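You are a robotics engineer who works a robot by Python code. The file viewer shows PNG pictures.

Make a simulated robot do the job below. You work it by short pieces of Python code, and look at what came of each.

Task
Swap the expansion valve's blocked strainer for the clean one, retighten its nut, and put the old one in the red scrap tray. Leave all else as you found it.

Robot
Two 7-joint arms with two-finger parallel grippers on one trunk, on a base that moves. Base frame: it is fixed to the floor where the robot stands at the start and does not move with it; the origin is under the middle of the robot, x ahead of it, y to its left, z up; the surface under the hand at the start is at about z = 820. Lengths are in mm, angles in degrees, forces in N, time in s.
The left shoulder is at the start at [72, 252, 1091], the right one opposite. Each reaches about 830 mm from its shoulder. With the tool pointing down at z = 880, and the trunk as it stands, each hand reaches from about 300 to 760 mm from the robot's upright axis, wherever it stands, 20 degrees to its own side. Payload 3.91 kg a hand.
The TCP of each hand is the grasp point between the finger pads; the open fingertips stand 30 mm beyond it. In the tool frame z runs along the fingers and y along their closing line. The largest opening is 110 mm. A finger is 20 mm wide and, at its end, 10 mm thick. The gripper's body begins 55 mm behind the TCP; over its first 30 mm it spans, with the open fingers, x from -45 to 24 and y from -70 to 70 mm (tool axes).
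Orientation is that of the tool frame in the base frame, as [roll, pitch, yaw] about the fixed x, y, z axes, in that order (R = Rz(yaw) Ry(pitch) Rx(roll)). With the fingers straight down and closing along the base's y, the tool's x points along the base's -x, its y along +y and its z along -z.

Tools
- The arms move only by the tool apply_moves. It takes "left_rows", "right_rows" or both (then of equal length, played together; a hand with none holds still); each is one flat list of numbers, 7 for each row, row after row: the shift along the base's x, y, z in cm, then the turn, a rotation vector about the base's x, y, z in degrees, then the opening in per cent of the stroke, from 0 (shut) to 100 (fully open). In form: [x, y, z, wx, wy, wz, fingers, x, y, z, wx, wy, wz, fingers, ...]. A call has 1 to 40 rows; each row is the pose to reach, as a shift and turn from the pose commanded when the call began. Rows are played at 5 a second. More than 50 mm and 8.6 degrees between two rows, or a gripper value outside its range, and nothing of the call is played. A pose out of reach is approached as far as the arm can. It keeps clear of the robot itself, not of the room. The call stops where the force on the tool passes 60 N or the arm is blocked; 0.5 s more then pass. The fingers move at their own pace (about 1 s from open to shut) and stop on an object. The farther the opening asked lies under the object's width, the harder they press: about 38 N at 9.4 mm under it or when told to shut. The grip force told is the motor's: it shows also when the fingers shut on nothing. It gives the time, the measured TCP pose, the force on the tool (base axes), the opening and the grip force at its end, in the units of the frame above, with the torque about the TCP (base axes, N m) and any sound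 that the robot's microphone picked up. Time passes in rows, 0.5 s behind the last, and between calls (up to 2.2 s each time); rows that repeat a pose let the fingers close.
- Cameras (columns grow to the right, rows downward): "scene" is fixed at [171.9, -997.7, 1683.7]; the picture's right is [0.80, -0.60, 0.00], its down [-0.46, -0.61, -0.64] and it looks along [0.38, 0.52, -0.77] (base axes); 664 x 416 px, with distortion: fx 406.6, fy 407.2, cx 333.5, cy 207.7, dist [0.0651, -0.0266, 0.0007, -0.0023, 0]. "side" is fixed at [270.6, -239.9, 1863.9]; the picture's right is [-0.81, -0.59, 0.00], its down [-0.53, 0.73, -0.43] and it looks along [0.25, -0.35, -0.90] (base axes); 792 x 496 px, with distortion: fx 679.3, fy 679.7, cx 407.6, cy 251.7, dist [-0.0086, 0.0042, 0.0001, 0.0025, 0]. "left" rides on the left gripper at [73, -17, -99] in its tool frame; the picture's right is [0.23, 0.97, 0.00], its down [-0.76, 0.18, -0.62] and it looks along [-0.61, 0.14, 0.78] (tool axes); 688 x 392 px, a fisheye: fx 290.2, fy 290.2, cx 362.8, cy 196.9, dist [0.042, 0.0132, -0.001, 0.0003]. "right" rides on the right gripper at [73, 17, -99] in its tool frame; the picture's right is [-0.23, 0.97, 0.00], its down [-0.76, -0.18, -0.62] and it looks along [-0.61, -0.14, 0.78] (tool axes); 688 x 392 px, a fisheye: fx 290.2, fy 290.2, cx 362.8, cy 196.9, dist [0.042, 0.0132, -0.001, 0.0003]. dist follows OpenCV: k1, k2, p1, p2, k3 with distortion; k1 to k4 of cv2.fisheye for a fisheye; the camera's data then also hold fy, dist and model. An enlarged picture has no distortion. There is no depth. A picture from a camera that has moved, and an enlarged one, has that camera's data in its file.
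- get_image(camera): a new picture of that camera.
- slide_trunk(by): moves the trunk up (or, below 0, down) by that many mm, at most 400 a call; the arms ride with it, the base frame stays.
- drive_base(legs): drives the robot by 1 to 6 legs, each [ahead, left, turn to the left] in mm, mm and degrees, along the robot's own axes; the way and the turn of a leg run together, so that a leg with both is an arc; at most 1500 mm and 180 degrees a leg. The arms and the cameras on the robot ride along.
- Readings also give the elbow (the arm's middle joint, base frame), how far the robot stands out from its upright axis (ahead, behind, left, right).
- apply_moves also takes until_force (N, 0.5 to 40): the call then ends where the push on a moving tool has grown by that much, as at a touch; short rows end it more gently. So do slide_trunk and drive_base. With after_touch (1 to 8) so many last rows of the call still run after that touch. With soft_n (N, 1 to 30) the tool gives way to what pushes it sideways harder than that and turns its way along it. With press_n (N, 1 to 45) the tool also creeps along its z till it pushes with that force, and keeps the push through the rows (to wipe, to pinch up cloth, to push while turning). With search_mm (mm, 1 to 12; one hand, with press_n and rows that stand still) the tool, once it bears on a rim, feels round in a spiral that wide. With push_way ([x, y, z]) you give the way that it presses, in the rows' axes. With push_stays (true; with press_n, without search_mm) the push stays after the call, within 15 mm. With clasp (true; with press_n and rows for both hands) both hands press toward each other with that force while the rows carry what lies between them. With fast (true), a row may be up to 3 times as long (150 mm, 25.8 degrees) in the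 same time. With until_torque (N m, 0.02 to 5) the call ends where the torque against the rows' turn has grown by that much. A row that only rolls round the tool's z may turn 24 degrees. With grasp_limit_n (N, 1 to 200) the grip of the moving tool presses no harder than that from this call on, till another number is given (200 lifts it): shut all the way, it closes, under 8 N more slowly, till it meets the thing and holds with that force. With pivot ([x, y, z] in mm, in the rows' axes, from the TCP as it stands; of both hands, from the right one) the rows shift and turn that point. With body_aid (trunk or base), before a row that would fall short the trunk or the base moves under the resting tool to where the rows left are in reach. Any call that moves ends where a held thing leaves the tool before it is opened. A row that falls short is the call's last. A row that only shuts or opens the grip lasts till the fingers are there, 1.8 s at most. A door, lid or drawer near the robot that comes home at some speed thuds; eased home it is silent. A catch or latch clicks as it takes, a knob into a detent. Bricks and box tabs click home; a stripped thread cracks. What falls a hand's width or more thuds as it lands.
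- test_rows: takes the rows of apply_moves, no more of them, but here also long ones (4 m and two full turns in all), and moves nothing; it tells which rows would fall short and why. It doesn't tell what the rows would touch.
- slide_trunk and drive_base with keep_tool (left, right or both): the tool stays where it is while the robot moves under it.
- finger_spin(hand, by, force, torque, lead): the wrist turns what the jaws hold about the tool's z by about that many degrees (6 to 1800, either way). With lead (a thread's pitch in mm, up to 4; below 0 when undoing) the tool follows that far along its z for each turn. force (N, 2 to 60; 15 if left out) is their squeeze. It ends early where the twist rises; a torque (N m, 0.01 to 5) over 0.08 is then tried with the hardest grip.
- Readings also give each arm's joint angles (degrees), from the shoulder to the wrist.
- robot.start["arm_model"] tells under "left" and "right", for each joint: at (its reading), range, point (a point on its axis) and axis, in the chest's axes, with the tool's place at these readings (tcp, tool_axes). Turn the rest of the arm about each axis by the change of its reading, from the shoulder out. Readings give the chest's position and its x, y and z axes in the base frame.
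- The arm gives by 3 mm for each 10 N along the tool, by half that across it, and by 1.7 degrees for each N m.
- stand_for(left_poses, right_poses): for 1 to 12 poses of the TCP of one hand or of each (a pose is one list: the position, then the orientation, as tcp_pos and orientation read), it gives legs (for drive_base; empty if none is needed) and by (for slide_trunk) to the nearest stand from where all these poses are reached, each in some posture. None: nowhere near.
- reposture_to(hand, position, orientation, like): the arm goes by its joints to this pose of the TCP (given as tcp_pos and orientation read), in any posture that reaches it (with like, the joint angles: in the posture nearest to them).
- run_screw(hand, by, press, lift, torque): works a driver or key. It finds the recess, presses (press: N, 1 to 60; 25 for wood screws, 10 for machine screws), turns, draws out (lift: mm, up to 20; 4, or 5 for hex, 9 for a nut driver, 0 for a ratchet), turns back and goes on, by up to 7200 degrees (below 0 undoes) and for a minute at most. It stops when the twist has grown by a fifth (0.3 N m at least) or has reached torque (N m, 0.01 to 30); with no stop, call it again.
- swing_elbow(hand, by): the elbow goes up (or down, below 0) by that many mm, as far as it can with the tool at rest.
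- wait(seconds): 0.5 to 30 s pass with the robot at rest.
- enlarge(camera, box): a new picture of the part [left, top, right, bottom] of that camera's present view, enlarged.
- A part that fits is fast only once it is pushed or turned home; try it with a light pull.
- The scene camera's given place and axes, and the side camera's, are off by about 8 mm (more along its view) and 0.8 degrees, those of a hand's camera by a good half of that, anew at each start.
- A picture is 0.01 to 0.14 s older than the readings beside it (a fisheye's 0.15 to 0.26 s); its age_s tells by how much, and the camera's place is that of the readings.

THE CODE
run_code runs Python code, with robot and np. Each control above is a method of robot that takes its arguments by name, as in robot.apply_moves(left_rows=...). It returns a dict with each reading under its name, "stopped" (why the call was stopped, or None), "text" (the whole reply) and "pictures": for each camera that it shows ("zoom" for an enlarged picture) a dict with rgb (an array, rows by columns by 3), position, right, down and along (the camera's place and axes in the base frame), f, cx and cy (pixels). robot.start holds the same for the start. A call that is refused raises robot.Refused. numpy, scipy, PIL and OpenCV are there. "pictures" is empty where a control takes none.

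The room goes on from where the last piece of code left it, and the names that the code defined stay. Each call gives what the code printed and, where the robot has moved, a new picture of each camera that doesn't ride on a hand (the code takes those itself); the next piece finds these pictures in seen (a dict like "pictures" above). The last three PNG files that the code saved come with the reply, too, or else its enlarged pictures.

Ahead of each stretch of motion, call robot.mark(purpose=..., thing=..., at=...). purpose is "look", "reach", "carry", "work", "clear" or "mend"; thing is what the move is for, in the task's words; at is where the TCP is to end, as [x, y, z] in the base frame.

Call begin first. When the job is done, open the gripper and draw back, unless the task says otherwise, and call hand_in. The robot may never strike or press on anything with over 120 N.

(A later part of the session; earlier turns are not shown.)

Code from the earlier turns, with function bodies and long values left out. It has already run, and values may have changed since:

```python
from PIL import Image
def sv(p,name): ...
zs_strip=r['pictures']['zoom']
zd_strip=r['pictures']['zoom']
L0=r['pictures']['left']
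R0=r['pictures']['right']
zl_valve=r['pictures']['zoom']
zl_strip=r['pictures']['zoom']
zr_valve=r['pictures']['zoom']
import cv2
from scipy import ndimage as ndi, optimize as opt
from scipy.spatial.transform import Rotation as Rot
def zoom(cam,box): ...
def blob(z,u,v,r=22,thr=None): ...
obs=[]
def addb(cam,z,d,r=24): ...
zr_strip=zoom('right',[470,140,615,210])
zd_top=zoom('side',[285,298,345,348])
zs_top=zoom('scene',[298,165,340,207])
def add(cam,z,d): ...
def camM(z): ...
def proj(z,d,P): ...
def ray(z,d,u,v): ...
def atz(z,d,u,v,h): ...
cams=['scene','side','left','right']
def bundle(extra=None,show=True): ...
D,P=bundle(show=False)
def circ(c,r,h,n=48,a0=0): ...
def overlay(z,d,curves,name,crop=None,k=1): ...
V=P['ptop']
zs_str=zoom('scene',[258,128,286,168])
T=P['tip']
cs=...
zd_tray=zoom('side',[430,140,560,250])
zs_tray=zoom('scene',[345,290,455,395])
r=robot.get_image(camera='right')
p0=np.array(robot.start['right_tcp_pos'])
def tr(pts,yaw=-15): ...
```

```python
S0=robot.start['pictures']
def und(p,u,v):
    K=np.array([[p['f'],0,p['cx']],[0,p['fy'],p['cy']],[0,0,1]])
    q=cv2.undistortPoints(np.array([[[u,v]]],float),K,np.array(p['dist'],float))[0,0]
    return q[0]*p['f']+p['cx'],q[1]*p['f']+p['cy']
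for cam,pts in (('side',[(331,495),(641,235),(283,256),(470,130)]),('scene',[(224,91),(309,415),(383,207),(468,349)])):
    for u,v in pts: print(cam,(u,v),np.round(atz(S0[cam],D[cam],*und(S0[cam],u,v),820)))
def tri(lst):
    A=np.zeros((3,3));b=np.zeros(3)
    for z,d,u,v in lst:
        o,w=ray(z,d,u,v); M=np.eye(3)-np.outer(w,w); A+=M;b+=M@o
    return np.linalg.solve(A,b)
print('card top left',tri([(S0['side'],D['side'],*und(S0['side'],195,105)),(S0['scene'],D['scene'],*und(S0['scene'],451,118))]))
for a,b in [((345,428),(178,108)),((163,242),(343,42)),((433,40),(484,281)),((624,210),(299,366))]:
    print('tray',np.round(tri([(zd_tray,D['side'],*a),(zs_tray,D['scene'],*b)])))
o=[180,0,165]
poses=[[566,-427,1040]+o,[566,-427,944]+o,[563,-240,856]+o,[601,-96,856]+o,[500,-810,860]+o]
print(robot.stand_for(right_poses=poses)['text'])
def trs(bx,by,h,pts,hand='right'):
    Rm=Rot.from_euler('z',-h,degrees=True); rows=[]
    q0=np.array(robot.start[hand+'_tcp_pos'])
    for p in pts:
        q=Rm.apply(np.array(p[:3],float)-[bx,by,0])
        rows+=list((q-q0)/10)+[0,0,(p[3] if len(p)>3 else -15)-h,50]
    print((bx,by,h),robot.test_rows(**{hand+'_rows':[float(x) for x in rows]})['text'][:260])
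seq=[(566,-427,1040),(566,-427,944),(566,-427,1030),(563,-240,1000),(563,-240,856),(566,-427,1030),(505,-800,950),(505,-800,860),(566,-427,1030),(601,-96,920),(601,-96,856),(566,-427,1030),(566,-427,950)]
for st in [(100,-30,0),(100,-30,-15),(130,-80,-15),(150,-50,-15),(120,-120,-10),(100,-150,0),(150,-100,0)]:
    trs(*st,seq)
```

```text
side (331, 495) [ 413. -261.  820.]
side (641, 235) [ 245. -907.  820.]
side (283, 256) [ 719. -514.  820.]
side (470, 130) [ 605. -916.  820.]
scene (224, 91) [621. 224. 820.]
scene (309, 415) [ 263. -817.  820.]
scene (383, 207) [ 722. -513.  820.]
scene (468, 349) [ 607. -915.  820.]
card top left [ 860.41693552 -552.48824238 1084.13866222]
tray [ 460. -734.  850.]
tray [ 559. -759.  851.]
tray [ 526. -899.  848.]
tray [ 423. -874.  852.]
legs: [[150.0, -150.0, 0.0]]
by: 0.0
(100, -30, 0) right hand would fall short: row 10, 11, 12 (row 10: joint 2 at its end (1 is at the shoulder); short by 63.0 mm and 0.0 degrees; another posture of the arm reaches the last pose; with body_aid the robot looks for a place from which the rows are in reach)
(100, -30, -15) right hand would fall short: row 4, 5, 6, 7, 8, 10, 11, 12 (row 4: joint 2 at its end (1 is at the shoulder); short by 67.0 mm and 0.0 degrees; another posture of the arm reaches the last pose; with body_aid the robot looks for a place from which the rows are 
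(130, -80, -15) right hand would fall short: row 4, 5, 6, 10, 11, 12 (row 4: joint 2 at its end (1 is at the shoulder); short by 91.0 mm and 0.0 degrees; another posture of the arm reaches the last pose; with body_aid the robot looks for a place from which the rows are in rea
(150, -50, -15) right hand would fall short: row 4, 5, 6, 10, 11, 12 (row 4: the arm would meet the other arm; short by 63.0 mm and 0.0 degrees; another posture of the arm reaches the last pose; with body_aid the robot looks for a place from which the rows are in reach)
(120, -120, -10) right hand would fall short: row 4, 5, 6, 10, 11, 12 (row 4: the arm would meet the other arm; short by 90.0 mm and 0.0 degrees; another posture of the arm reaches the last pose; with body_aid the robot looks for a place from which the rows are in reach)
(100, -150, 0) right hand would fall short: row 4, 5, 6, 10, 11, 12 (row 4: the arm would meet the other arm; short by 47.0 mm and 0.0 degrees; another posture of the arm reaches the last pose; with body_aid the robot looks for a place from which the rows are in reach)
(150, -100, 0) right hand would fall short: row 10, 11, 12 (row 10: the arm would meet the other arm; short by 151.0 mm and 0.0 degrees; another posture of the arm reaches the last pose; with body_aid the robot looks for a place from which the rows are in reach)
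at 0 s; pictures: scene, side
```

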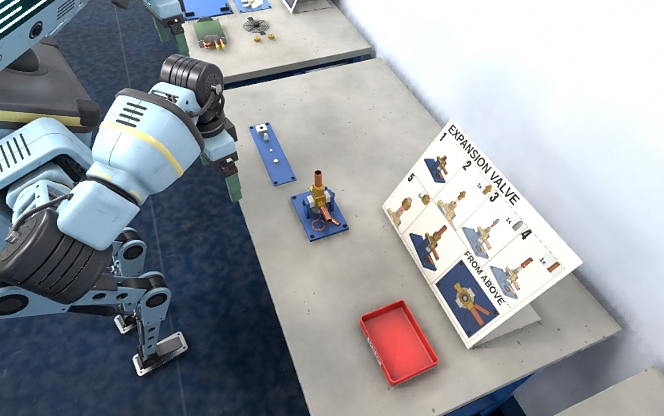

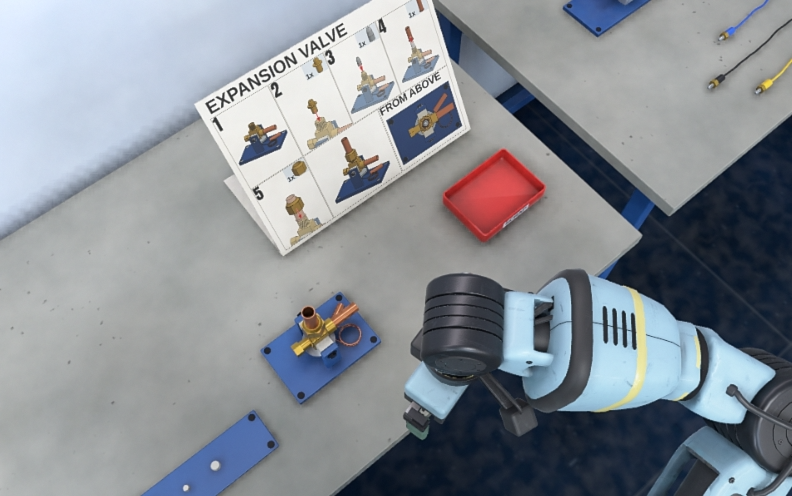

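```python
hd=-14.8
nv=np.array([np.cos(np.radians(hd)),np.sin(np.radians(hd))]); tv=np.array([-nv[1],nv[0]])
seq=[(566,-427,1050),(566,-427,944),(566,-427,944,60),(566,-427,944,-90),(566,-427,1030),(563,-240,1000),(563,-240,856),(566,-427,1030),(492,-790,950),(492,-790,855),(566,-427,1030),(601,-96,920),(601,-96,856),(566,-427,1030),(566,-427,950)]
for n_,t_,h_ in [(100,-430,-15),(140,-430,-15),(170,-430,-15),(140,-480,-15),(170,-480,-15),(170,-530,-15),(140,-380,-25),(170,-380,-25),(140,-330,-30),(160,-300,-35),(160,-380,-30)]:
    b=n_*nv+t_*tv; print(n_,t_,end=' ')
    trs(round(b[0]),round(b[1]),h_,seq,'left')
```

```text
100 -430 (-13, -441, -15) left hand would fall short: row 4, 5, 9, 10, 11 (row 4: joint 7 at its end (1 is at the shoulder); short by 0.0 mm and 25.0 degrees; another posture of the arm reaches the last pose; with body_aid the robot looks for a place from which the rows are in reach)
140 -430 (26, -451, -15) left hand would fall short: row 4, 5, 9, 10, 11 (row 4: joint 7 at its end (1 is at the shoulder); short by 1.0 mm and 18.0 degrees; another posture of the arm reaches the last pose; with body_aid the robot looks for a place from which the rows are in reach)
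170 -430 (55, -459, -15) left hand would fall short: row 4, 5, 9, 10, 11 (row 4: joint 7 at its end (1 is at the shoulder); short by 0.0 mm and 13.0 degrees; another posture of the arm reaches the last pose; with body_aid the robot looks for a place from which the rows are in reach)
140 -480 (13, -500, -15) left hand would fall short: row 4, 5, 9, 10 (row 4: joint 7 at its end (1 is at the shoulder); short by 2.0 mm and 24.0 degrees; another posture of the arm reaches the last pose; with body_aid the robot looks for a place from which the rows are in reach)
170 -480 (42, -508, -15) left hand would fall short: row 4, 5, 9, 10 (row 4: joint 7 at its end (1 is at the shoulder); short by 1.0 mm and 19.0 degrees; another posture of the arm reaches the last pose; with body_aid the robot looks for a place from which the rows are in reach)
170 -530 (29, -556, -15) left hand would fall short: row 4, 5, 12, 13 (row 4: joint 7 at its end (1 is at the shoulder); short by 1.0 mm and 26.0 degrees; another posture of the arm reaches the last pose; with body_aid the robot looks for a place from which the rows are in reach)
140 -380 (38, -403, -25) left hand would fall short: row 4, 9, 10, 11 (row 4: joint 7 at its end (1 is at the shoulder); short by 0.0 mm and 8.0 degrees; another posture of the arm reaches the last pose; with body_aid the robot looks for a place from which the rows are in reach)
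170 -380 (67, -411, -25) left hand would fall short: row 4, 9, 10 (row 4: joint 7 at its end (1 is at the shoulder); short by 2.0 mm and 3.0 degrees; another posture of the arm reaches the last pose; with body_aid the robot looks for a place from which the rows are in reach)
140 -330 (51, -355, -30) left hand would fall short: row 9, 10, 11 (row 9: the arm would meet the robot's body; short by 66.0 mm and 0.0 degrees; another posture of the arm reaches the last pose; with body_aid the robot looks for a place from which the rows are in reach)
160 -300 (78, -331, -35) left hand would fall short: row 9, 10, 11 (row 9: the arm would meet the robot's body; short by 55.0 mm and 0.0 degrees; another posture of the arm reaches the last pose; with body_aid the robot looks for a place from which the rows are in reach)
160 -380 (58, -408, -30) left hand would fall short: row 9, 10 (row 9: the arm would meet the robot's body; short by 8.0 mm and 0.0 degrees; another posture of the arm reaches the last pose; with body_aid the robot looks for a place from which the rows are in reach)
at 0 s; pictures: scene, side
```

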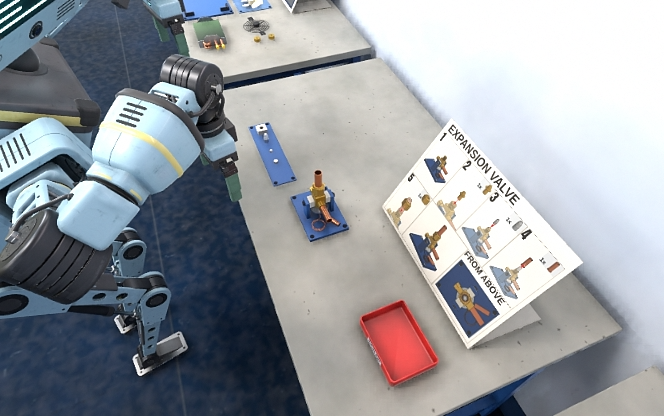

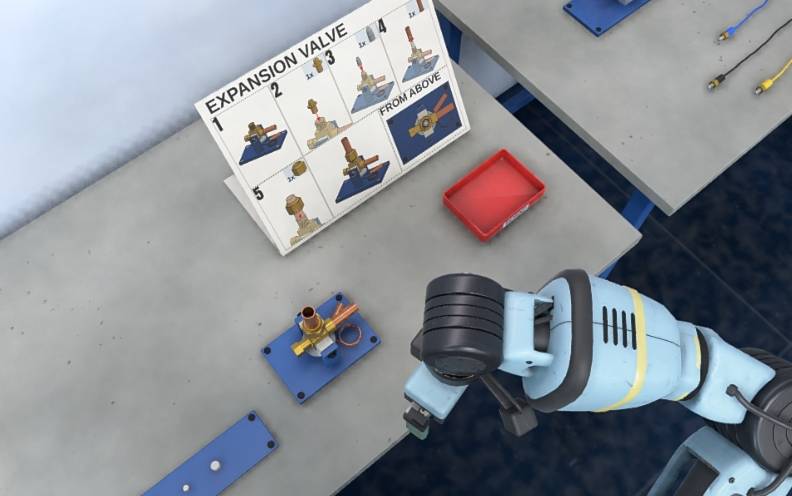

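```python
def trs2(bx,by,h,Ls,Rs):
    Rm=Rot.from_euler('z',-h,degrees=True); kw={}
    for hand,pts in (('left',Ls),('right',Rs)):
        q0=np.array(robot.start[hand+'_tcp_pos']); rows=[]
        for p in pts:
            if p is None: rows+=[0,0,0,0,0,0,50]; continue
            q=Rm.apply(np.array(p[:3],float)-[bx,by,0])
            rows+=list((q-q0)/10)+[0,0,(p[3] if len(p)>3 else -15)-h,50]
        kw[hand+'_rows']=[float(x) for x in rows]
    print((bx,by,h),robot.test_rows(**kw)['text'][:420])
Ls=[(566,-427,1050),(566,-427,944),(566,-427,944,60),(566,-427,944,-60),(566,-427,1030),(563,-240,1000),(563,-240,856),(576,-192,950),(576,-192,950),(576,-192,950),(576,-192,950),(601,-96,920),(601,-96,856),(566,-427,1030),(566,-427,950)]
Rs=[None]*8+[(566,-427,1020),(566,-427,950),(566,-427,1020),(492,-810,950),(492,-810,855),(492,-810,950),(492,-810,950)]
for n_,t_,h_ in [(140,-100,-15),(140,-150,-15),(140,-200,-15),(140,-250,-15),(170,-130,-15),(170,-180,-15),(100,-200,-15),(140,-200,-5),(140,-270,0),(140,-330,0)]:
    b=n_*nv+t_*tv; print(n_,t_,end=' ')
    trs2(round(b[0]),round(b[1]),h_,Ls,Rs)
```

```text
140 -100 (110, -132, -15) left hand would fall short: row 1, 2, 3, 4, 5, 6, 14, 15 (row 1: the arm would meet the robot's body; short by 87.0 mm and 0.0 degrees; no clear posture reaches the last pose from here; it does with the base 100.0 mm ahead and 0.0 to the left; it does with the tool turned by [-15.0, 0.0, 0.0] degrees about the base axes; with body_aid the robot looks for a place from which the rows are in reach)
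140 -150 (97, -181, -15) left hand would fall short: row 1 (row 1: the arm would meet the robot's body; short by 18.0 mm and 0.0 degrees; another posture of the arm reaches the last pose; with body_aid the robot looks for a place from which the rows are in reach)
right hand would fall short: row 9, 10, 11 (row 9: joint 2 at its end (1 is at the shoulder); short by 27.0 mm and 0.0 degrees; another posture of the arm reaches the last pose; wit
140 -200 (84, -229, -15) right hand would fall short: row 9, 10, 11, 12 (row 9: joint 2 at its end (1 is at the shoulder); short by 73.0 mm and 0.0 degrees; another posture of the arm reaches the last pose; with body_aid the robot looks for a place from which the rows are in reach)
140 -250 (71, -277, -15) right hand would fall short: row 9, 10, 11, 12 (row 9: joint 2 at its end (1 is at the shoulder); short by 121.0 mm and 0.0 degrees; another posture of the arm reaches the last pose; with body_aid the robot looks for a place from which the rows are in reach)
170 -130 (131, -169, -15) left hand would fall short: row 1, 2, 5, 14 (row 1: the arm would meet the robot's body; short by 31.0 mm and 0.0 degrees; another posture of the arm reaches the last pose; with body_aid the robot looks for a place from which the rows are in reach)
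170 -180 (118, -217, -15) right hand would fall short: row 9, 10, 11 (row 9: joint 2 at its end (1 is at the shoulder); short by 41.0 mm and 0.0 degrees; another posture of the arm reaches the last pose; with body_aid the robot looks for a place from which the rows are in reach)
100 -200 (46, -219, -15) right hand would fall short: row 9, 10, 11, 12 (row 9: joint 2 at its end (1 is at the shoulder); short by 93.0 mm and 0.0 degrees; another posture of the arm reaches the last pose; with body_aid the robot looks for a place from which the rows are in reach)
140 -200 (84, -229, -5) left hand would fall short: row 1, 2, 3, 4, 5, 14, 15 (row 1: the arm would meet the robot's body; short by 64.0 mm and 3.0 degrees; no clear posture reaches the last pose from here; it does with the base 100.0 mm ahead and 0.0 to the left; it does with the tool turned by [-15.0, 3.0, 0.0] degrees about the base axes; with body_aid the robot looks for a place from which the rows are in reach)
140 -270 (66, -297, 0) left hand would fall short: row 1, 5 (row 1: the arm would meet the robot's body; short by 28.0 mm and 2.0 degrees; another posture of the arm reaches the last pose; with body_aid the robot looks for a place from which the rows are in reach)
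right hand would fall short: row 9, 11 (row 9: joint 2 at its end (1 is at the shoulder); short by 5.0 mm and 0.0 degrees; another posture of the arm reaches the last pose; with 
140 -330 (51, -355, 0) right hand would fall short: row 9, 10, 11, 12 (row 9: joint 2 at its end (1 is at the shoulder); short by 68.0 mm and 3.0 degrees; another posture of the arm reaches the last pose; with body_aid the robot looks for a place from which the rows are in reach)
at 0 s; pictures: scene, side
```

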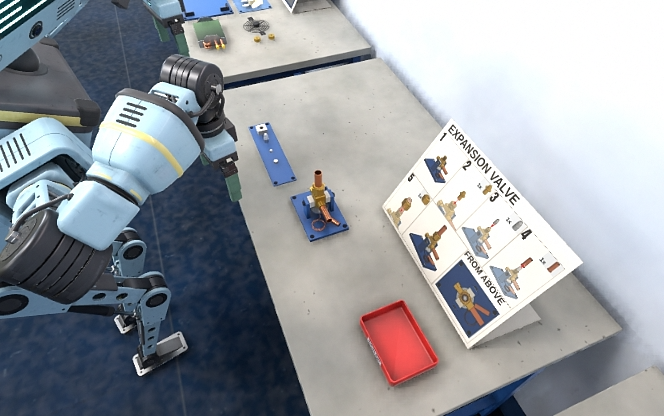

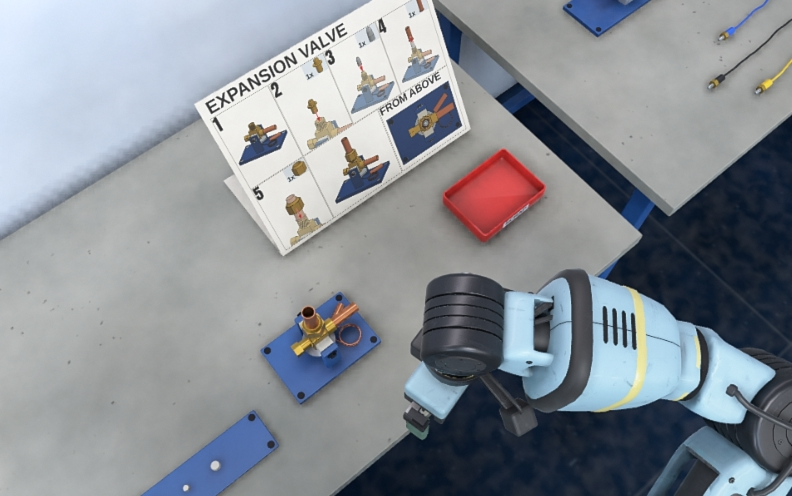

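```python
robot.mark(purpose='reach',thing='expansion valve nut',at=[566,-427,945])
r=robot.drive_base(legs=[[83,-294,-14.7]]); print(r['text']); last=r
L1=robot.get_image(camera='left')['pictures']['left']; sv(L1,'a.png')
R1=robot.get_image(camera='right')['pictures']['right']; sv(R1,'b.png')
print({k:v for k,v in L1.items() if k!='rgb'})
```

```text
clock: 3.5
left_tcp_pos: [452.3, -440.2, 1181.2]
left_orientation: [-179.9, 0.0, 165.3]
left_wrist_force: [0.1, -0.6, 0.5]
left_moment: [0.01, 0.0, 0.01]
left_grip_width: 110.0
left_finger_force: 0.1
left_joint angles: [148.2, 3.7, -75.8, 77.7, -64.7, 109.9, -97.9]
left_elbow: [458.8, -154.7, 1253.7]
right_tcp_pos: [260.2, -797.2, 1127.2]
right_orientation: [180.0, 0.1, 165.3]
right_wrist_force: [-0.2, -0.5, -0.1]
right_moment: [0.0, -0.01, -0.03]
right_grip_width: 110.2
right_finger_force: 0.1
right_joint angles: [44.1, 112.7, 13.9, 116.5, 123.3, -103.3, 30.6]
right_elbow: [-32.9, -855.8, 1232.7]
trunk travel left (down, up): [-356.0, 159.0]
robot x, y, heading: [47.4, -298.1, -14.7]
stands out: [478.0, 305.0, 315.0, 635.0]
chest position: [98.2, -312.8, 1102.4]
chest axes: [[0.8342, -0.2197, -0.5057], [0.2549, 0.967, 0.0003], [0.489, -0.1292, 0.8627]]
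{'position': array([ 376.8, -438.7, 1279.2]), 'right': array([2.640e-02, 9.996e-01, 4.000e-04]), 'down': array([ 0.7816, -0.0209,  0.6235]), 'along': array([ 0.6232, -0.0161, -0.7819]), 'f': 290.2, 'cx': 362.8, 'cy': 196.9, 'fy': 290.2, 'dist': array([ 0.042 ,  0.0132, -0.001 ,  0.0003]), 'model': 'fisheye', 'age_s': 0.237}
at 3 s; pictures: scene, side, a.png, b.png
```

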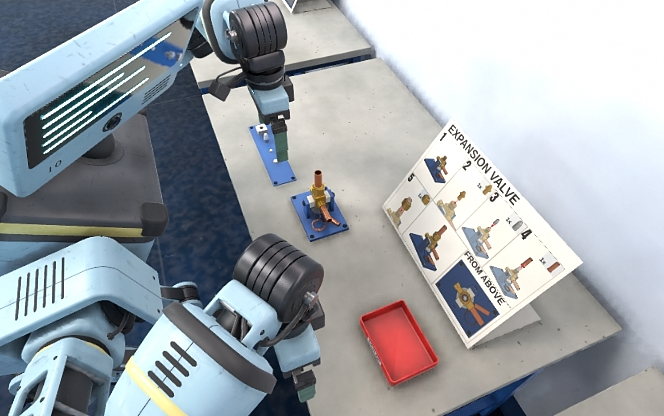

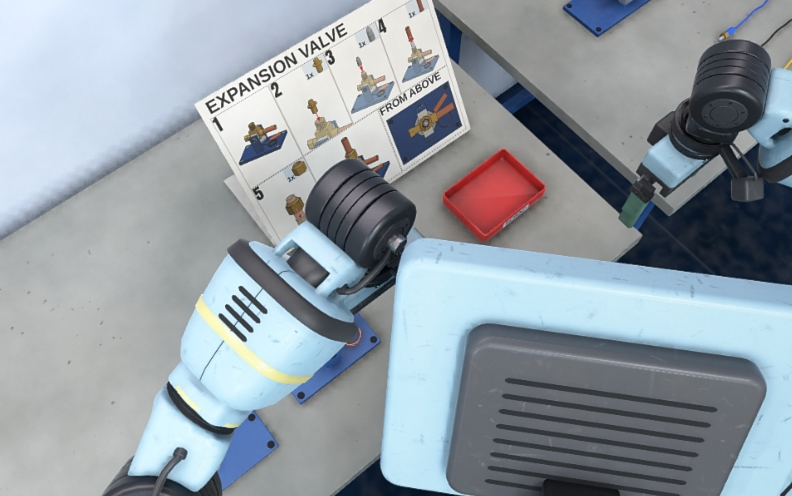

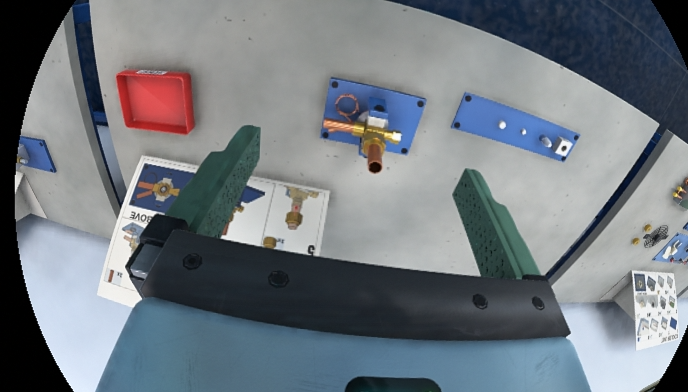

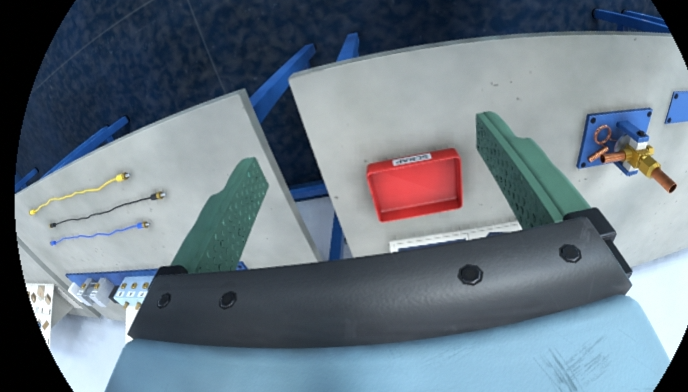

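```python
zl1v=zoom('left',[315,70,435,180]); zl1s=zoom('left',[445,85,585,170]); zr1v=zoom('right',[570,100,686,200])
def marks(z,d,name,names=None):
    im=z['rgb'].copy()
    for n in (names or P):
        p=proj(z,d,P[n])[0]
        cv2.drawMarker(im,(int(round(p[0])),int(round(p[1]))),(0,255,0),cv2.MARKER_CROSS,7,1)
        if 0<p[0]<im.shape[1] and 0<p[1]<im.shape[0]: print(name,n,np.round(p,1))
    Image.fromarray(im).save(name)
marks(zl1v,D['left'],'a.png');marks(zl1s,D['left'],'b.png');marks(zr1v,D['right'],'c.png')
```

```text
a.png nA [404.3 467.9]
a.png nC [288.4 443.1]
a.png nD [273.8 504.6]
a.png ptop [345.3 587.5]
a.png vFL [502.3 499.2]
a.png vFR [ 74.9 411.4]
a.png vNL [600.1 229. ]
a.png vNR [122.1 117.7]
b.png hole [530.7 437.3]
b.png pegB [242.4 362.9]
b.png pegS [336.2 384.7]
b.png sFL [526.1 478.6]
b.png sFR [ 55.8 372.4]
b.png sNL [602.6 386.8]
b.png sNR [106.  265.4]
b.png tip [457.6 429.4]
c.png nA [449.4 413.1]
c.png nC [373.2 424.5]
c.png nD [353.8 455.4]
c.png ptop [522.8 492.9]
c.png sFR [533.2 245.4]
c.png sNR [611.8 141.2]
c.png vFL [308.2 390.6]
c.png vFR [ 55.7 433.1]
c.png vNL [404.1 240.2]
c.png vNR [110.5 296.5]
at 3 s; pictures: a.png, b.png, c.png
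```

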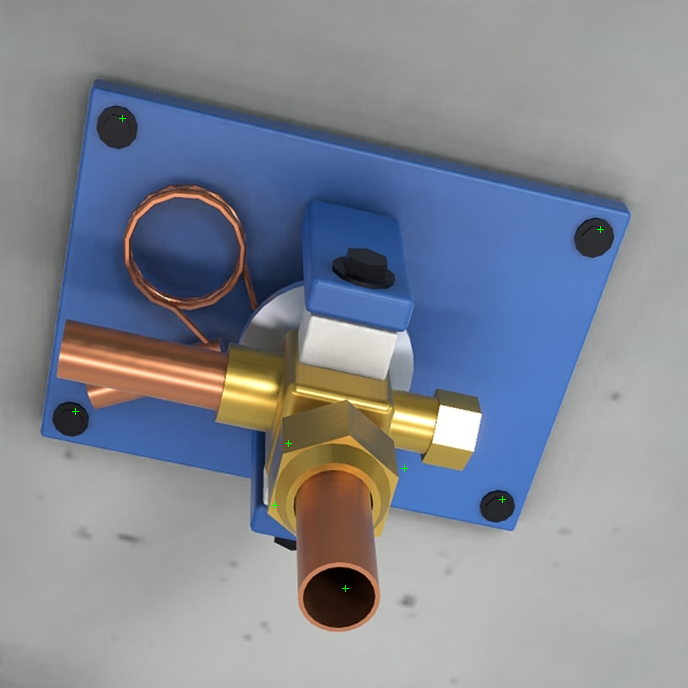

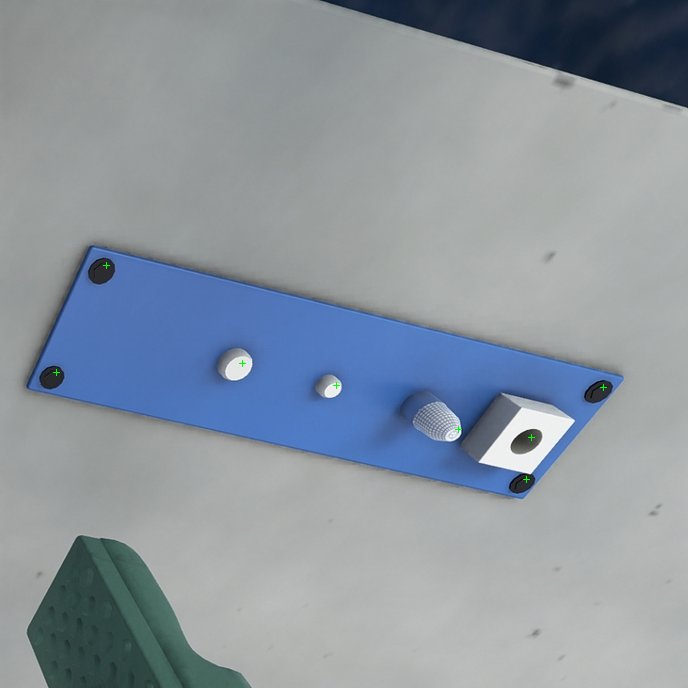

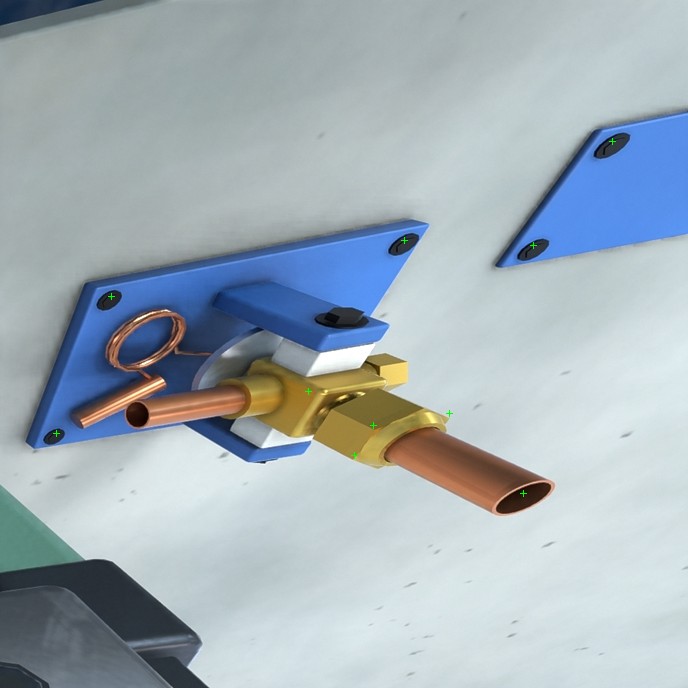

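```python
addb('left',zl1v,{'vNR':(117,127),'vNL':(594,237),'vFL':(497,506),'vFR':(70,419)},26)
addb('left',zl1s,{'sNR':(101,271),'sFR':(51,377),'sNL':(598,391)},20)
addb('right',zr1v,{'vNR':(109,299),'vNL':(403,244),'vFR':(54,436),'sNR':(611,145),'sFR':(533,249)},22)
add('left',zl1v,{'ptop':(338.7,596.7)})
add('right',zr1v,{'ptop':(524.5,497.5)})
add('left',zl1s,{'pegB':(237,368),'pegS':(331,389.5),'tip':(452,434.5),'hole':(526,441.5)})
obs[:]=[o for o in obs if o[2][0]!='n']
D,P=bundle()
```

```text
left vNR [ 116.7  126.7 1345. ]
left vNL [ 593.5  237.1 1186. ]
left vFL [496.8 505.8 842. ]
left vFR [ 70.3 418.5 974. ]
left sNR [101.1 270.6 520. ]
left sFR [ 51.4 377.  428. ]
left sNL [597.8 391.1 438. ]
right vNR [108.7 299.8 318. ]
right vNL [403.  243.9 371. ]
right vFR [ 53.6 436.1 213. ]
right sNR [611.1 145.3 477. ]
right sFR [532.4 249.3 360. ]
cost 21.411972170424253 85
scene [ 0.87 -2.72 -5.57  0.62 -0.9   0.56]
side [ 8.51 -0.09 -5.98 -0.02 -0.15 -0.17]
left [ 0.02 -1.64 -2.93  0.05  0.16 -0.17]
right [0.78 1.75 7.69 0.16 0.12 0.82]
hole [616.8 -47.5 837.8] [2.8 2.  2.6]
pegB [ 578.8 -193.4  827.7] [2.7 1.9 2.6]
pegS [ 591.5 -144.8  827.1] [2.7 2.  2.6]
ptop [ 568.6 -429.   978.6] [2.5 1.9 2.4]
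sFL [649.4 -24.4 822.1] [2.9 2.1 2.6]
sFR [ 583.3 -278.6  822.1] [2.7 1.9 2.6]
sNL [599.  -11.5 822.1] [2.8 2.  2.6]
sNR [ 532.8 -265.4  822.1] [2.6 1.9 2.6]
tip [604.1 -96.1 851.8] [2.7 2.  2.6]
vFL [ 631.5 -372.   828.5] [2.8 2.  2.6]
vFR [ 595.7 -509.7  828.5] [2.7 2.  2.6]
vNL [ 542.2 -348.7  828.5] [2.6 1.9 2.6]
vNR [ 506.4 -486.5  828.5] [2.5 1.9 2.6]
at 3 s; pictures: none, as the robot has not moved
```

```python
MOUNT={'left':np.array([73,-17,-99.]),'right':np.array([73,17,-99.])}
# camera axes in tool frame from the start pose
def toolR(rpy): return Rot.from_euler('xyz',rpy,degrees=True).as_matrix()
for h,p,o in (('left',L0,robot.start['left_orientation']),('left',L1,last['left_orientation']),('right',R0,robot.start['right_orientation']),('right',R1,last['right_orientation'])):
    print(h,np.round(camM(p)@toolR(o),4))
zf1=zoom('left',[215,110,285,180]); zf2=zoom('left',[435,155,505,225])
sv(zf1,'a.png'); sv(zf2,'b.png')
zsf=zoom('scene',[245,100,315,170]); sv(zsf,'c.png')
```

```text
left [[ 2.249e-01  9.744e-01  4.000e-04]
 [-7.615e-01  1.760e-01 -6.238e-01]
 [-6.079e-01  1.400e-01  7.816e-01]]
left [[ 0.2281  0.9736 -0.0021]
 [-0.7613  0.177  -0.6237]
 [-0.6069  0.1439  0.7816]]
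right [[-2.269e-01  9.739e-01 -3.000e-04]
 [-7.619e-01 -1.777e-01 -6.228e-01]
 [-6.066e-01 -1.411e-01  7.824e-01]]
right [[-0.2276  0.9738 -0.0013]
 [-0.7618 -0.1789 -0.6226]
 [-0.6065 -0.1407  0.7825]]
at 3 s; pictures: a.png, b.png, c.png
```

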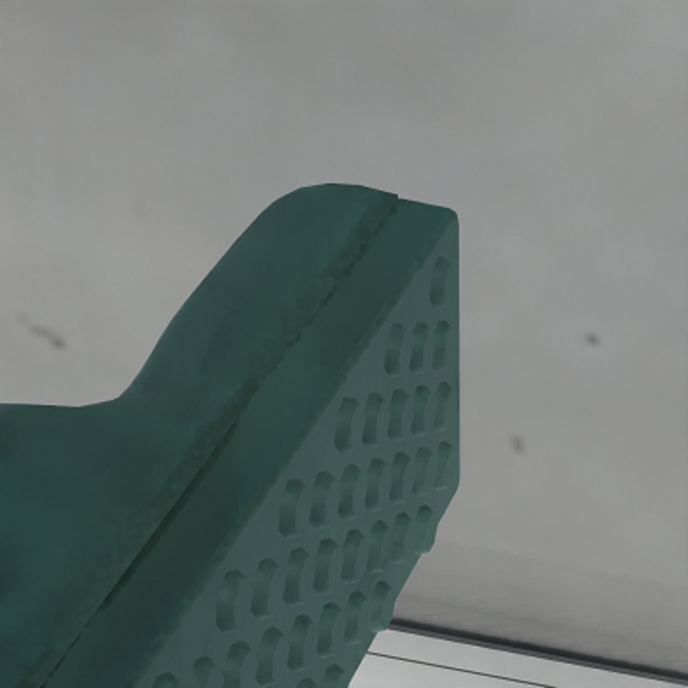

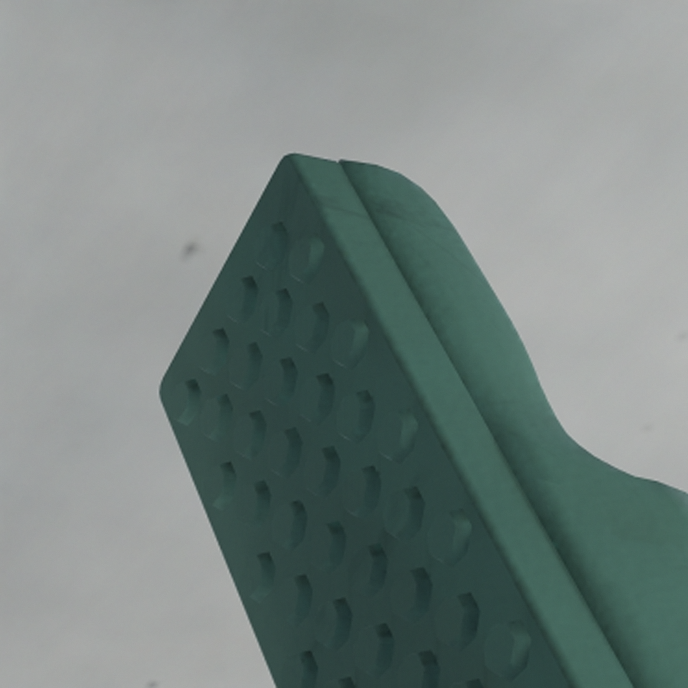

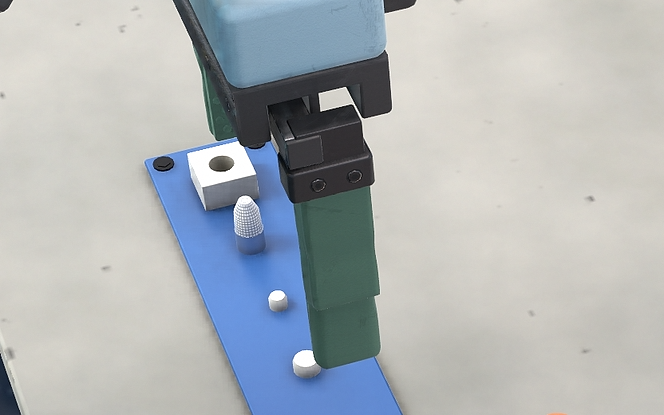

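```python
def orth(M):
    U,_,Vt=np.linalg.svd(np.array(M)); return U@Vt
CT={'left':orth([[0.2272,0.9738,0],[-0.7616,0.1777,-0.6232],[-0.6069,0.1416,0.782]]),
    'right':orth([[-0.2272,0.9738,0],[-0.7616,-0.1777,-0.6232],[-0.6069,-0.1416,0.782]])}
def pose(h,z=None):
    z=z or robot.get_image(camera=h)['pictures'][h]
    Rt=camM(z).T@CT[h]
    return z['position']-Rt@MOUNT[h],Rt
def showpose(h):
    p,Rt=pose(h); print(h,np.round(p,2),np.round(Rot.from_matrix(Rt).as_euler('xyz',degrees=True),2)); return p,Rt
showpose('left');showpose('right')
zf3=zoom('right',[215,140,290,215]); zf4=zoom('right',[455,98,530,173])
sv(zf3,'a.png'); sv(zf4,'b.png')
for h,z,s in (('left',zf1,-1),('left',zf2,1),('right',zf3,-1),('right',zf4,1)):
    p,Rt=pose(h,z); print(np.round(proj(z,D[h],[p+Rt@[10,55*s,30],p+Rt@[-10,55*s,30]])))
```

```text
left [ 451.76 -440.67 1180.22] [1.7997e+02 1.0000e-02 1.6535e+02]
right [ 258.84 -798.59 1127.17] [1.7992e+02 7.0000e-02 1.6528e+02]
[[454. 161.]
 [455. 454.]]
[[288. 110.]
 [152. 362.]]
[[371. 148.]
 [507. 403.]]
[[165. 172.]
 [156. 457.]]
at 3 s; pictures: a.png, b.png
```

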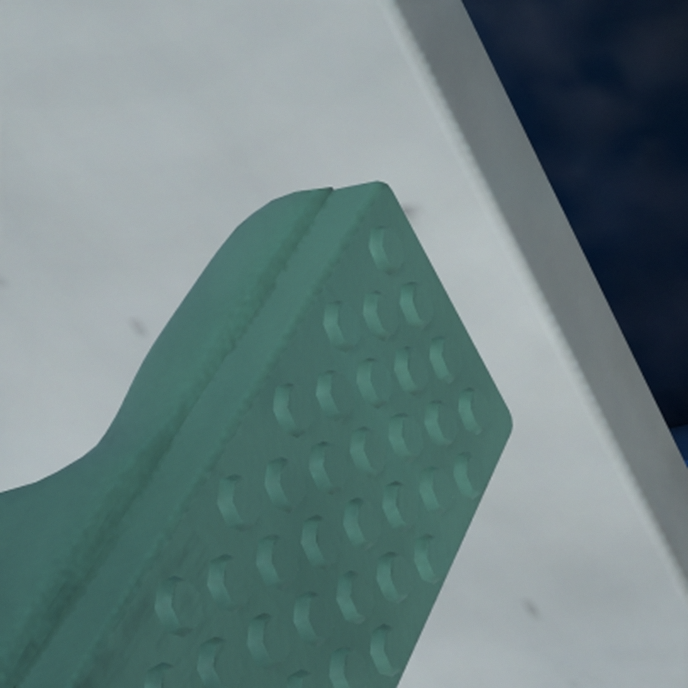

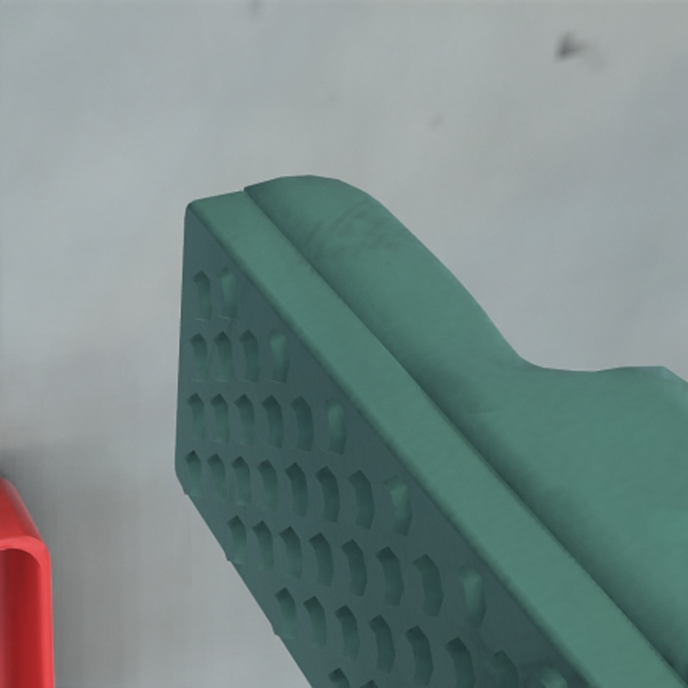

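```python
tobs=[('left',zf1,1,-1,110,459,209),('left',zf1,-1,-1,110,460,488),('left',zf2,1,1,110,287,151),('left',zf2,-1,1,110,157,391),
      ('right',zf3,1,-1,110,386,180),('right',zf3,-1,-1,110,515,423),('right',zf4,1,1,110,186,202),('right',zf4,-1,1,110,174,476)]
def bundle(show=True):
    global D,P,G
    names=sorted({o[2] for o in obs})
    P0=[]
    for n in names:
        o=[x for x in obs if x[2]==n][0]
        P0.append(P[n] if n in P else atz(o[1],D[o[0]],o[3],o[4],900))
    def un(x):
        return {c:x[6*i:6*i+6] for i,c in enumerate(cams)},{n:x[27+3*i:30+3*i] for i,n in enumerate(names)},x[24:27]
    tp=[pose(t[0],t[1]) for t in tobs]
    def res(x):
        D,P,g=un(x); r=[]
        for c,z,n,u,v in obs:
            dist=np.linalg.norm(P[n]-z['position'])
            s=np.hypot(0.7,0.15*z['f']/dist)
            r+=list((proj(z,D[c],P[n])[0]-(u,v))/s)
        for (c,z,sx,sy,w,u,v),(p,Rt) in zip(tobs,tp):
            r+=list((proj(z,D[c],p+Rt@[sx*g[0],sy*(w/2+g[1]),g[2]])[0]-(u,v))/(0.15*z['f']/150))
        r+=[(g[0]-10)/1,g[1]/.5,(g[2]-30)/.7]
        for c in cams:
            s=np.array([5,5,8,.5,.5,.5]) if c in('scene','side') else np.array([2.7,2.7,4,.35,.35,.35])
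            r+=list(D[c]/s)
        for k_ in 'vs':
            zz=[P[k_+k][2] for k in('NL','NR','FL','FR')]
            r+=list((np.array(zz)-np.mean(zz))/0.15)
        return np.array(r)
    s=opt.least_squares(res,np.r_[np.concatenate([D[c] for c in cams]),10,0,30,np.ravel(P0)])
    D,P,G=un(s.x)
    C=np.linalg.inv(s.jac.T@s.jac); _,S,_=un(np.sqrt(np.diag(C)))
    if show:
        print('cost',s.cost,len(s.fun)-len(s.x),'G',np.round(G,2))
        for c in cams: print(c,np.round(D[c],2))
        for n in names: print(n,np.round(P[n],1),np.round(S[n],1))
        for i,o in enumerate(obs+tobs):
            if np.abs(s.fun[2*i:2*i+2]).max()>2: print('big',o[0],o[2],np.round(s.fun[2*i:2*i+2],1))
bundle()
```

```text
cost 22.690483148900938 101 G [ 9.65  0.15 29.82]
scene [-0.54 -1.23 -4.71  0.61 -0.89  0.54]
side [ 1.045e+01  9.200e-01 -5.000e+00 -1.000e-02 -1.400e-01 -1.900e-01]
left [-0.14 -3.93 -3.74  0.11  0.18 -0.18]
right [-0.42  0.29  7.76  0.14  0.05  0.81]
hole [614.8 -48.3 837.7] [1.1 0.4 1.4]
pegB [ 576.7 -194.   827.6] [1.  0.3 1.3]
pegS [ 589.4 -145.4  827.1] [1.  0.3 1.4]
ptop [ 566.5 -429.4  978.3] [0.8 0.2 1.2]
sFL [647.3 -25.2 822.1] [1.2 0.4 1.3]
sFR [ 581.2 -279.   822.2] [1.  0.3 1.3]
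sNL [596.9 -12.4 822.1] [1.1 0.4 1.3]
sNR [ 530.7 -265.9  822.2] [1.  0.3 1.3]
tip [602.1 -96.8 851.7] [1.  0.4 1.3]
vFL [ 629.3 -372.4  828.4] [1.1 0.3 1.3]
vFR [ 593.5 -509.9  828.4] [1.  0.3 1.3]
vNL [ 540.2 -349.1  828.4] [0.9 0.2 1.3]
vNR [ 504.4 -486.7  828.4] [0.9 0.3 1.3]
at 3 s; pictures: none, as the robot has not moved
```

```python
def Rdown(yaw): return toolR([180,0,180+yaw])
GRIP={'left':100.,'right':100.}
def mkrows(h,pts,yaw=None,g=None,step=38,rad=40,R1=None,nmin=3,gspan=(0,1),hold=0,start=None):
    p0,R0_=start or pose(h)
    W=[p0]+[np.array(p,float) for p in pts]
    path=[W[0]]
    for i in range(1,len(W)-1):
        a,b,c=W[i-1],W[i],W[i+1]
        la,lc=np.linalg.norm(b-a),np.linalg.norm(c-b)
        ri=rad[i-1] if np.ndim(rad) else rad
        ra=min(ri,la*(1 if i==1 else .5)); rc=min(ri,lc*(1 if i==len(W)-2 else .5))
        s,e=b+(a-b)/la*ra,b+(c-b)/lc*rc
        for t in np.linspace(0,1,15): path.append((1-t)**2*s+2*t*(1-t)*b+t*t*e)
    path.append(W[-1]); path=np.array(path)
    s=np.r_[0,np.cumsum(np.linalg.norm(np.diff(path,axis=0),axis=1))]
    Rt=R1 if R1 is not None else (Rdown(yaw) if yaw is not None else R0_)
    w=np.degrees(Rot.from_matrix(Rt@R0_.T).as_rotvec())
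    n=max(nmin,int(np.ceil(max(s[-1]/step,np.linalg.norm(w)/7.5)))+2)
    v=np.minimum(1,np.minimum(np.arange(n)+.7,n-np.arange(n)-.5)/2.); f=np.cumsum(v)/v.sum()
    g0=GRIP[h]; g1=g0 if g is None else g
    rows=[]
    for x in f:
        p=np.array([np.interp(x*s[-1],s,path[:,k]) for k in range(3)])
        gx=np.clip((x-gspan[0])/(gspan[1]-gspan[0]),0,1)
        rows.append(list((p-p0)/10)+list(w*x)+[g0+(g1-g0)*gx])
    rows+=[rows[-1]]*hold
    return np.array(rows)
def brief(r,h):
    print('stopped',r['stopped'],'| t',r['clock'],'F',r[h+'_wrist_force'],'M',r[h+'_moment'],'w',r[h+'_grip_width'],'gf',r[h+'_finger_force'],'j',r[h+'_joint angles'])
    for l in r['text'].split('\n'):
        if not l.startswith(('left_','right_','clock','trunk','robot x','stands','chest')) or 'mean' in l: print('  >',l)
    return showpose(h)
def play(h,rows,**kw):
    global last
    rows=np.array(rows,float)
    last=robot.apply_moves(**{h+'_rows':[float(x) for x in rows.ravel()]},**kw)
    GRIP[h]=float(rows[-1,6]); return brief(last,h)
V=P['ptop'].copy(); YAW=-14.6
robot.mark(purpose='reach',thing='expansion valve nut',at=[566.5,-429.4,944])
play('left',mkrows('left',[[V[0],V[1],1085],[V[0],V[1],1022]],YAW,40,rad=60))
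L2=robot.get_image(camera='left')['pictures']['left']; sv(L2,'a.png')
zl2=zoom('left',[285,10,475,190]); marks(zl2,D['left'],'b.png')
```

```text
stopped None | t 5.4 F [-0.6, -0.2, -0.1] M [0.01, 0.0, -0.03] w 43.7 gf 0.1 j [135.9, 9.7, -91.3, 76.4, -75.6, 94.6, -112.8]
  > left joints allow a turn about the tool's z of: [60.0, -310.0]
left [ 566.15 -428.63 1023.83] [-179.94    0.27  165.28]
b.png ptop [276.5 545.9]
b.png vFL [442.5 489.2]
b.png vFR [ 41.4 402.6]
b.png vNL [547.2 207.4]
b.png vNR [60.9 78. ]
at 5 s; pictures: scene, side, a.png, b.png
```

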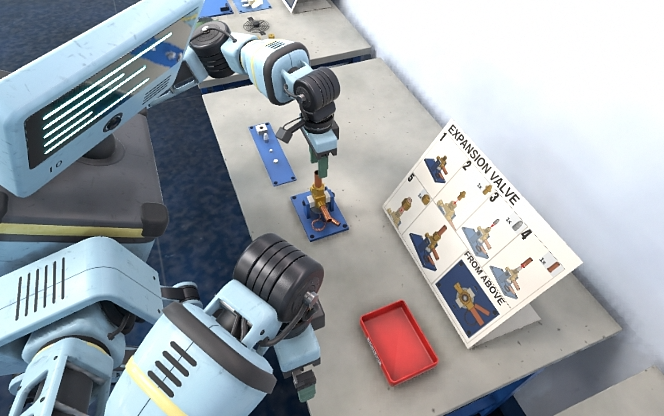

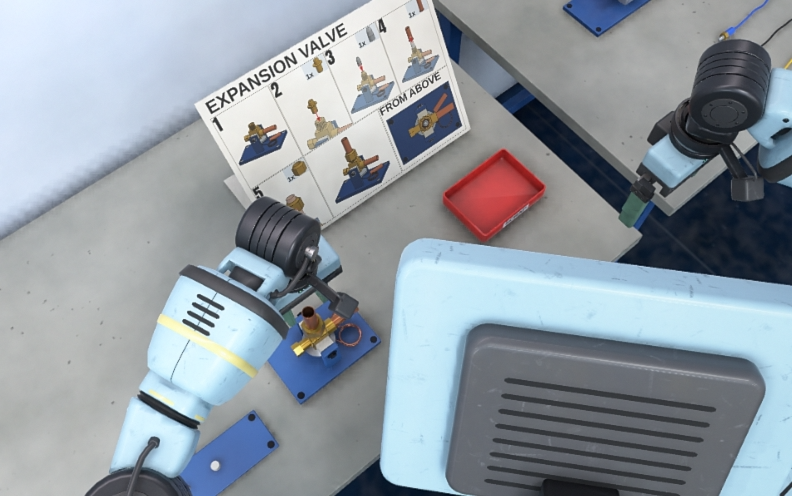

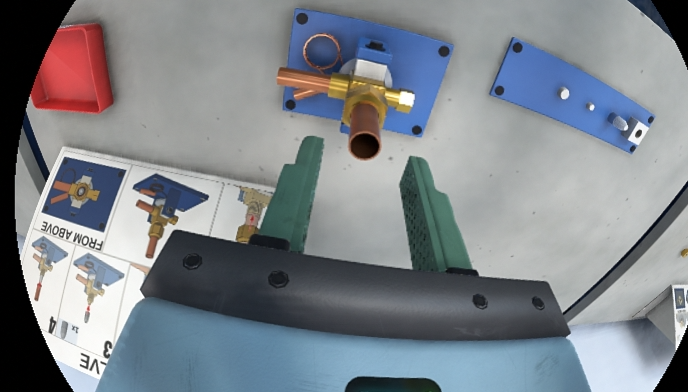

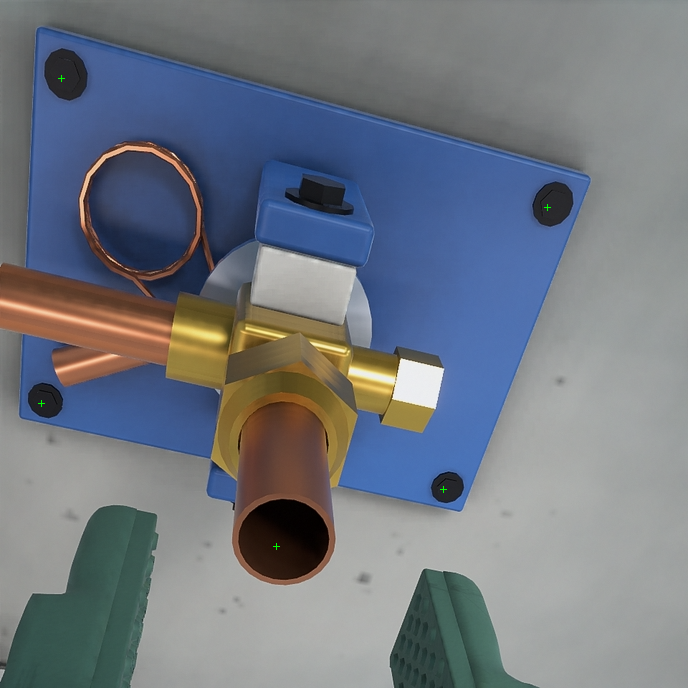

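```python
addb('left',zl2,{'vNR':(65,74),'vNL':(553,203),'vFL':(447,487),'vFR':(45,400)},32)
add('left',zl2,{'ptop':(283.7,539.5)})
zl2s=zoom('left',[485,30,665,160]); marks(zl2s,D['left'],'a.png')
zf5=zoom('left',[300,115,430,205]); sv(zf5,'b.png')
zs2=zoom('scene',[295,140,350,200]); sv(zs2,'c.png')
p,Rt=pose('left')
print(np.round(proj(zf5,D['left'],[p+Rt@[sx*G[0],sy*(43.9/2+G[1]),G[2]] for sy in(-1,1) for sx in(1,-1)])))
```

```text
left vNR [  65.5   73.9 1717. ]
left vNL [ 552.3  203.5 1376. ]
left vFL [446.9 486.9 766. ]
left vFR [ 45.  399.9 949. ]
a.png hole [443.4 478.9]
a.png pegB [203.  411.7]
a.png pegS [280.1 432.5]
a.png sFL [415.7 517.8]
a.png sFR [ 37.7 422.2]
a.png sNL [505.4 435.6]
a.png sNR [ 94.3 316.7]
a.png tip [394.8 469. ]
[[136. 236.]
 [110. 400.]
 [573. 326.]
 [516. 477.]]
at 5 s; pictures: a.png, b.png, c.png
```

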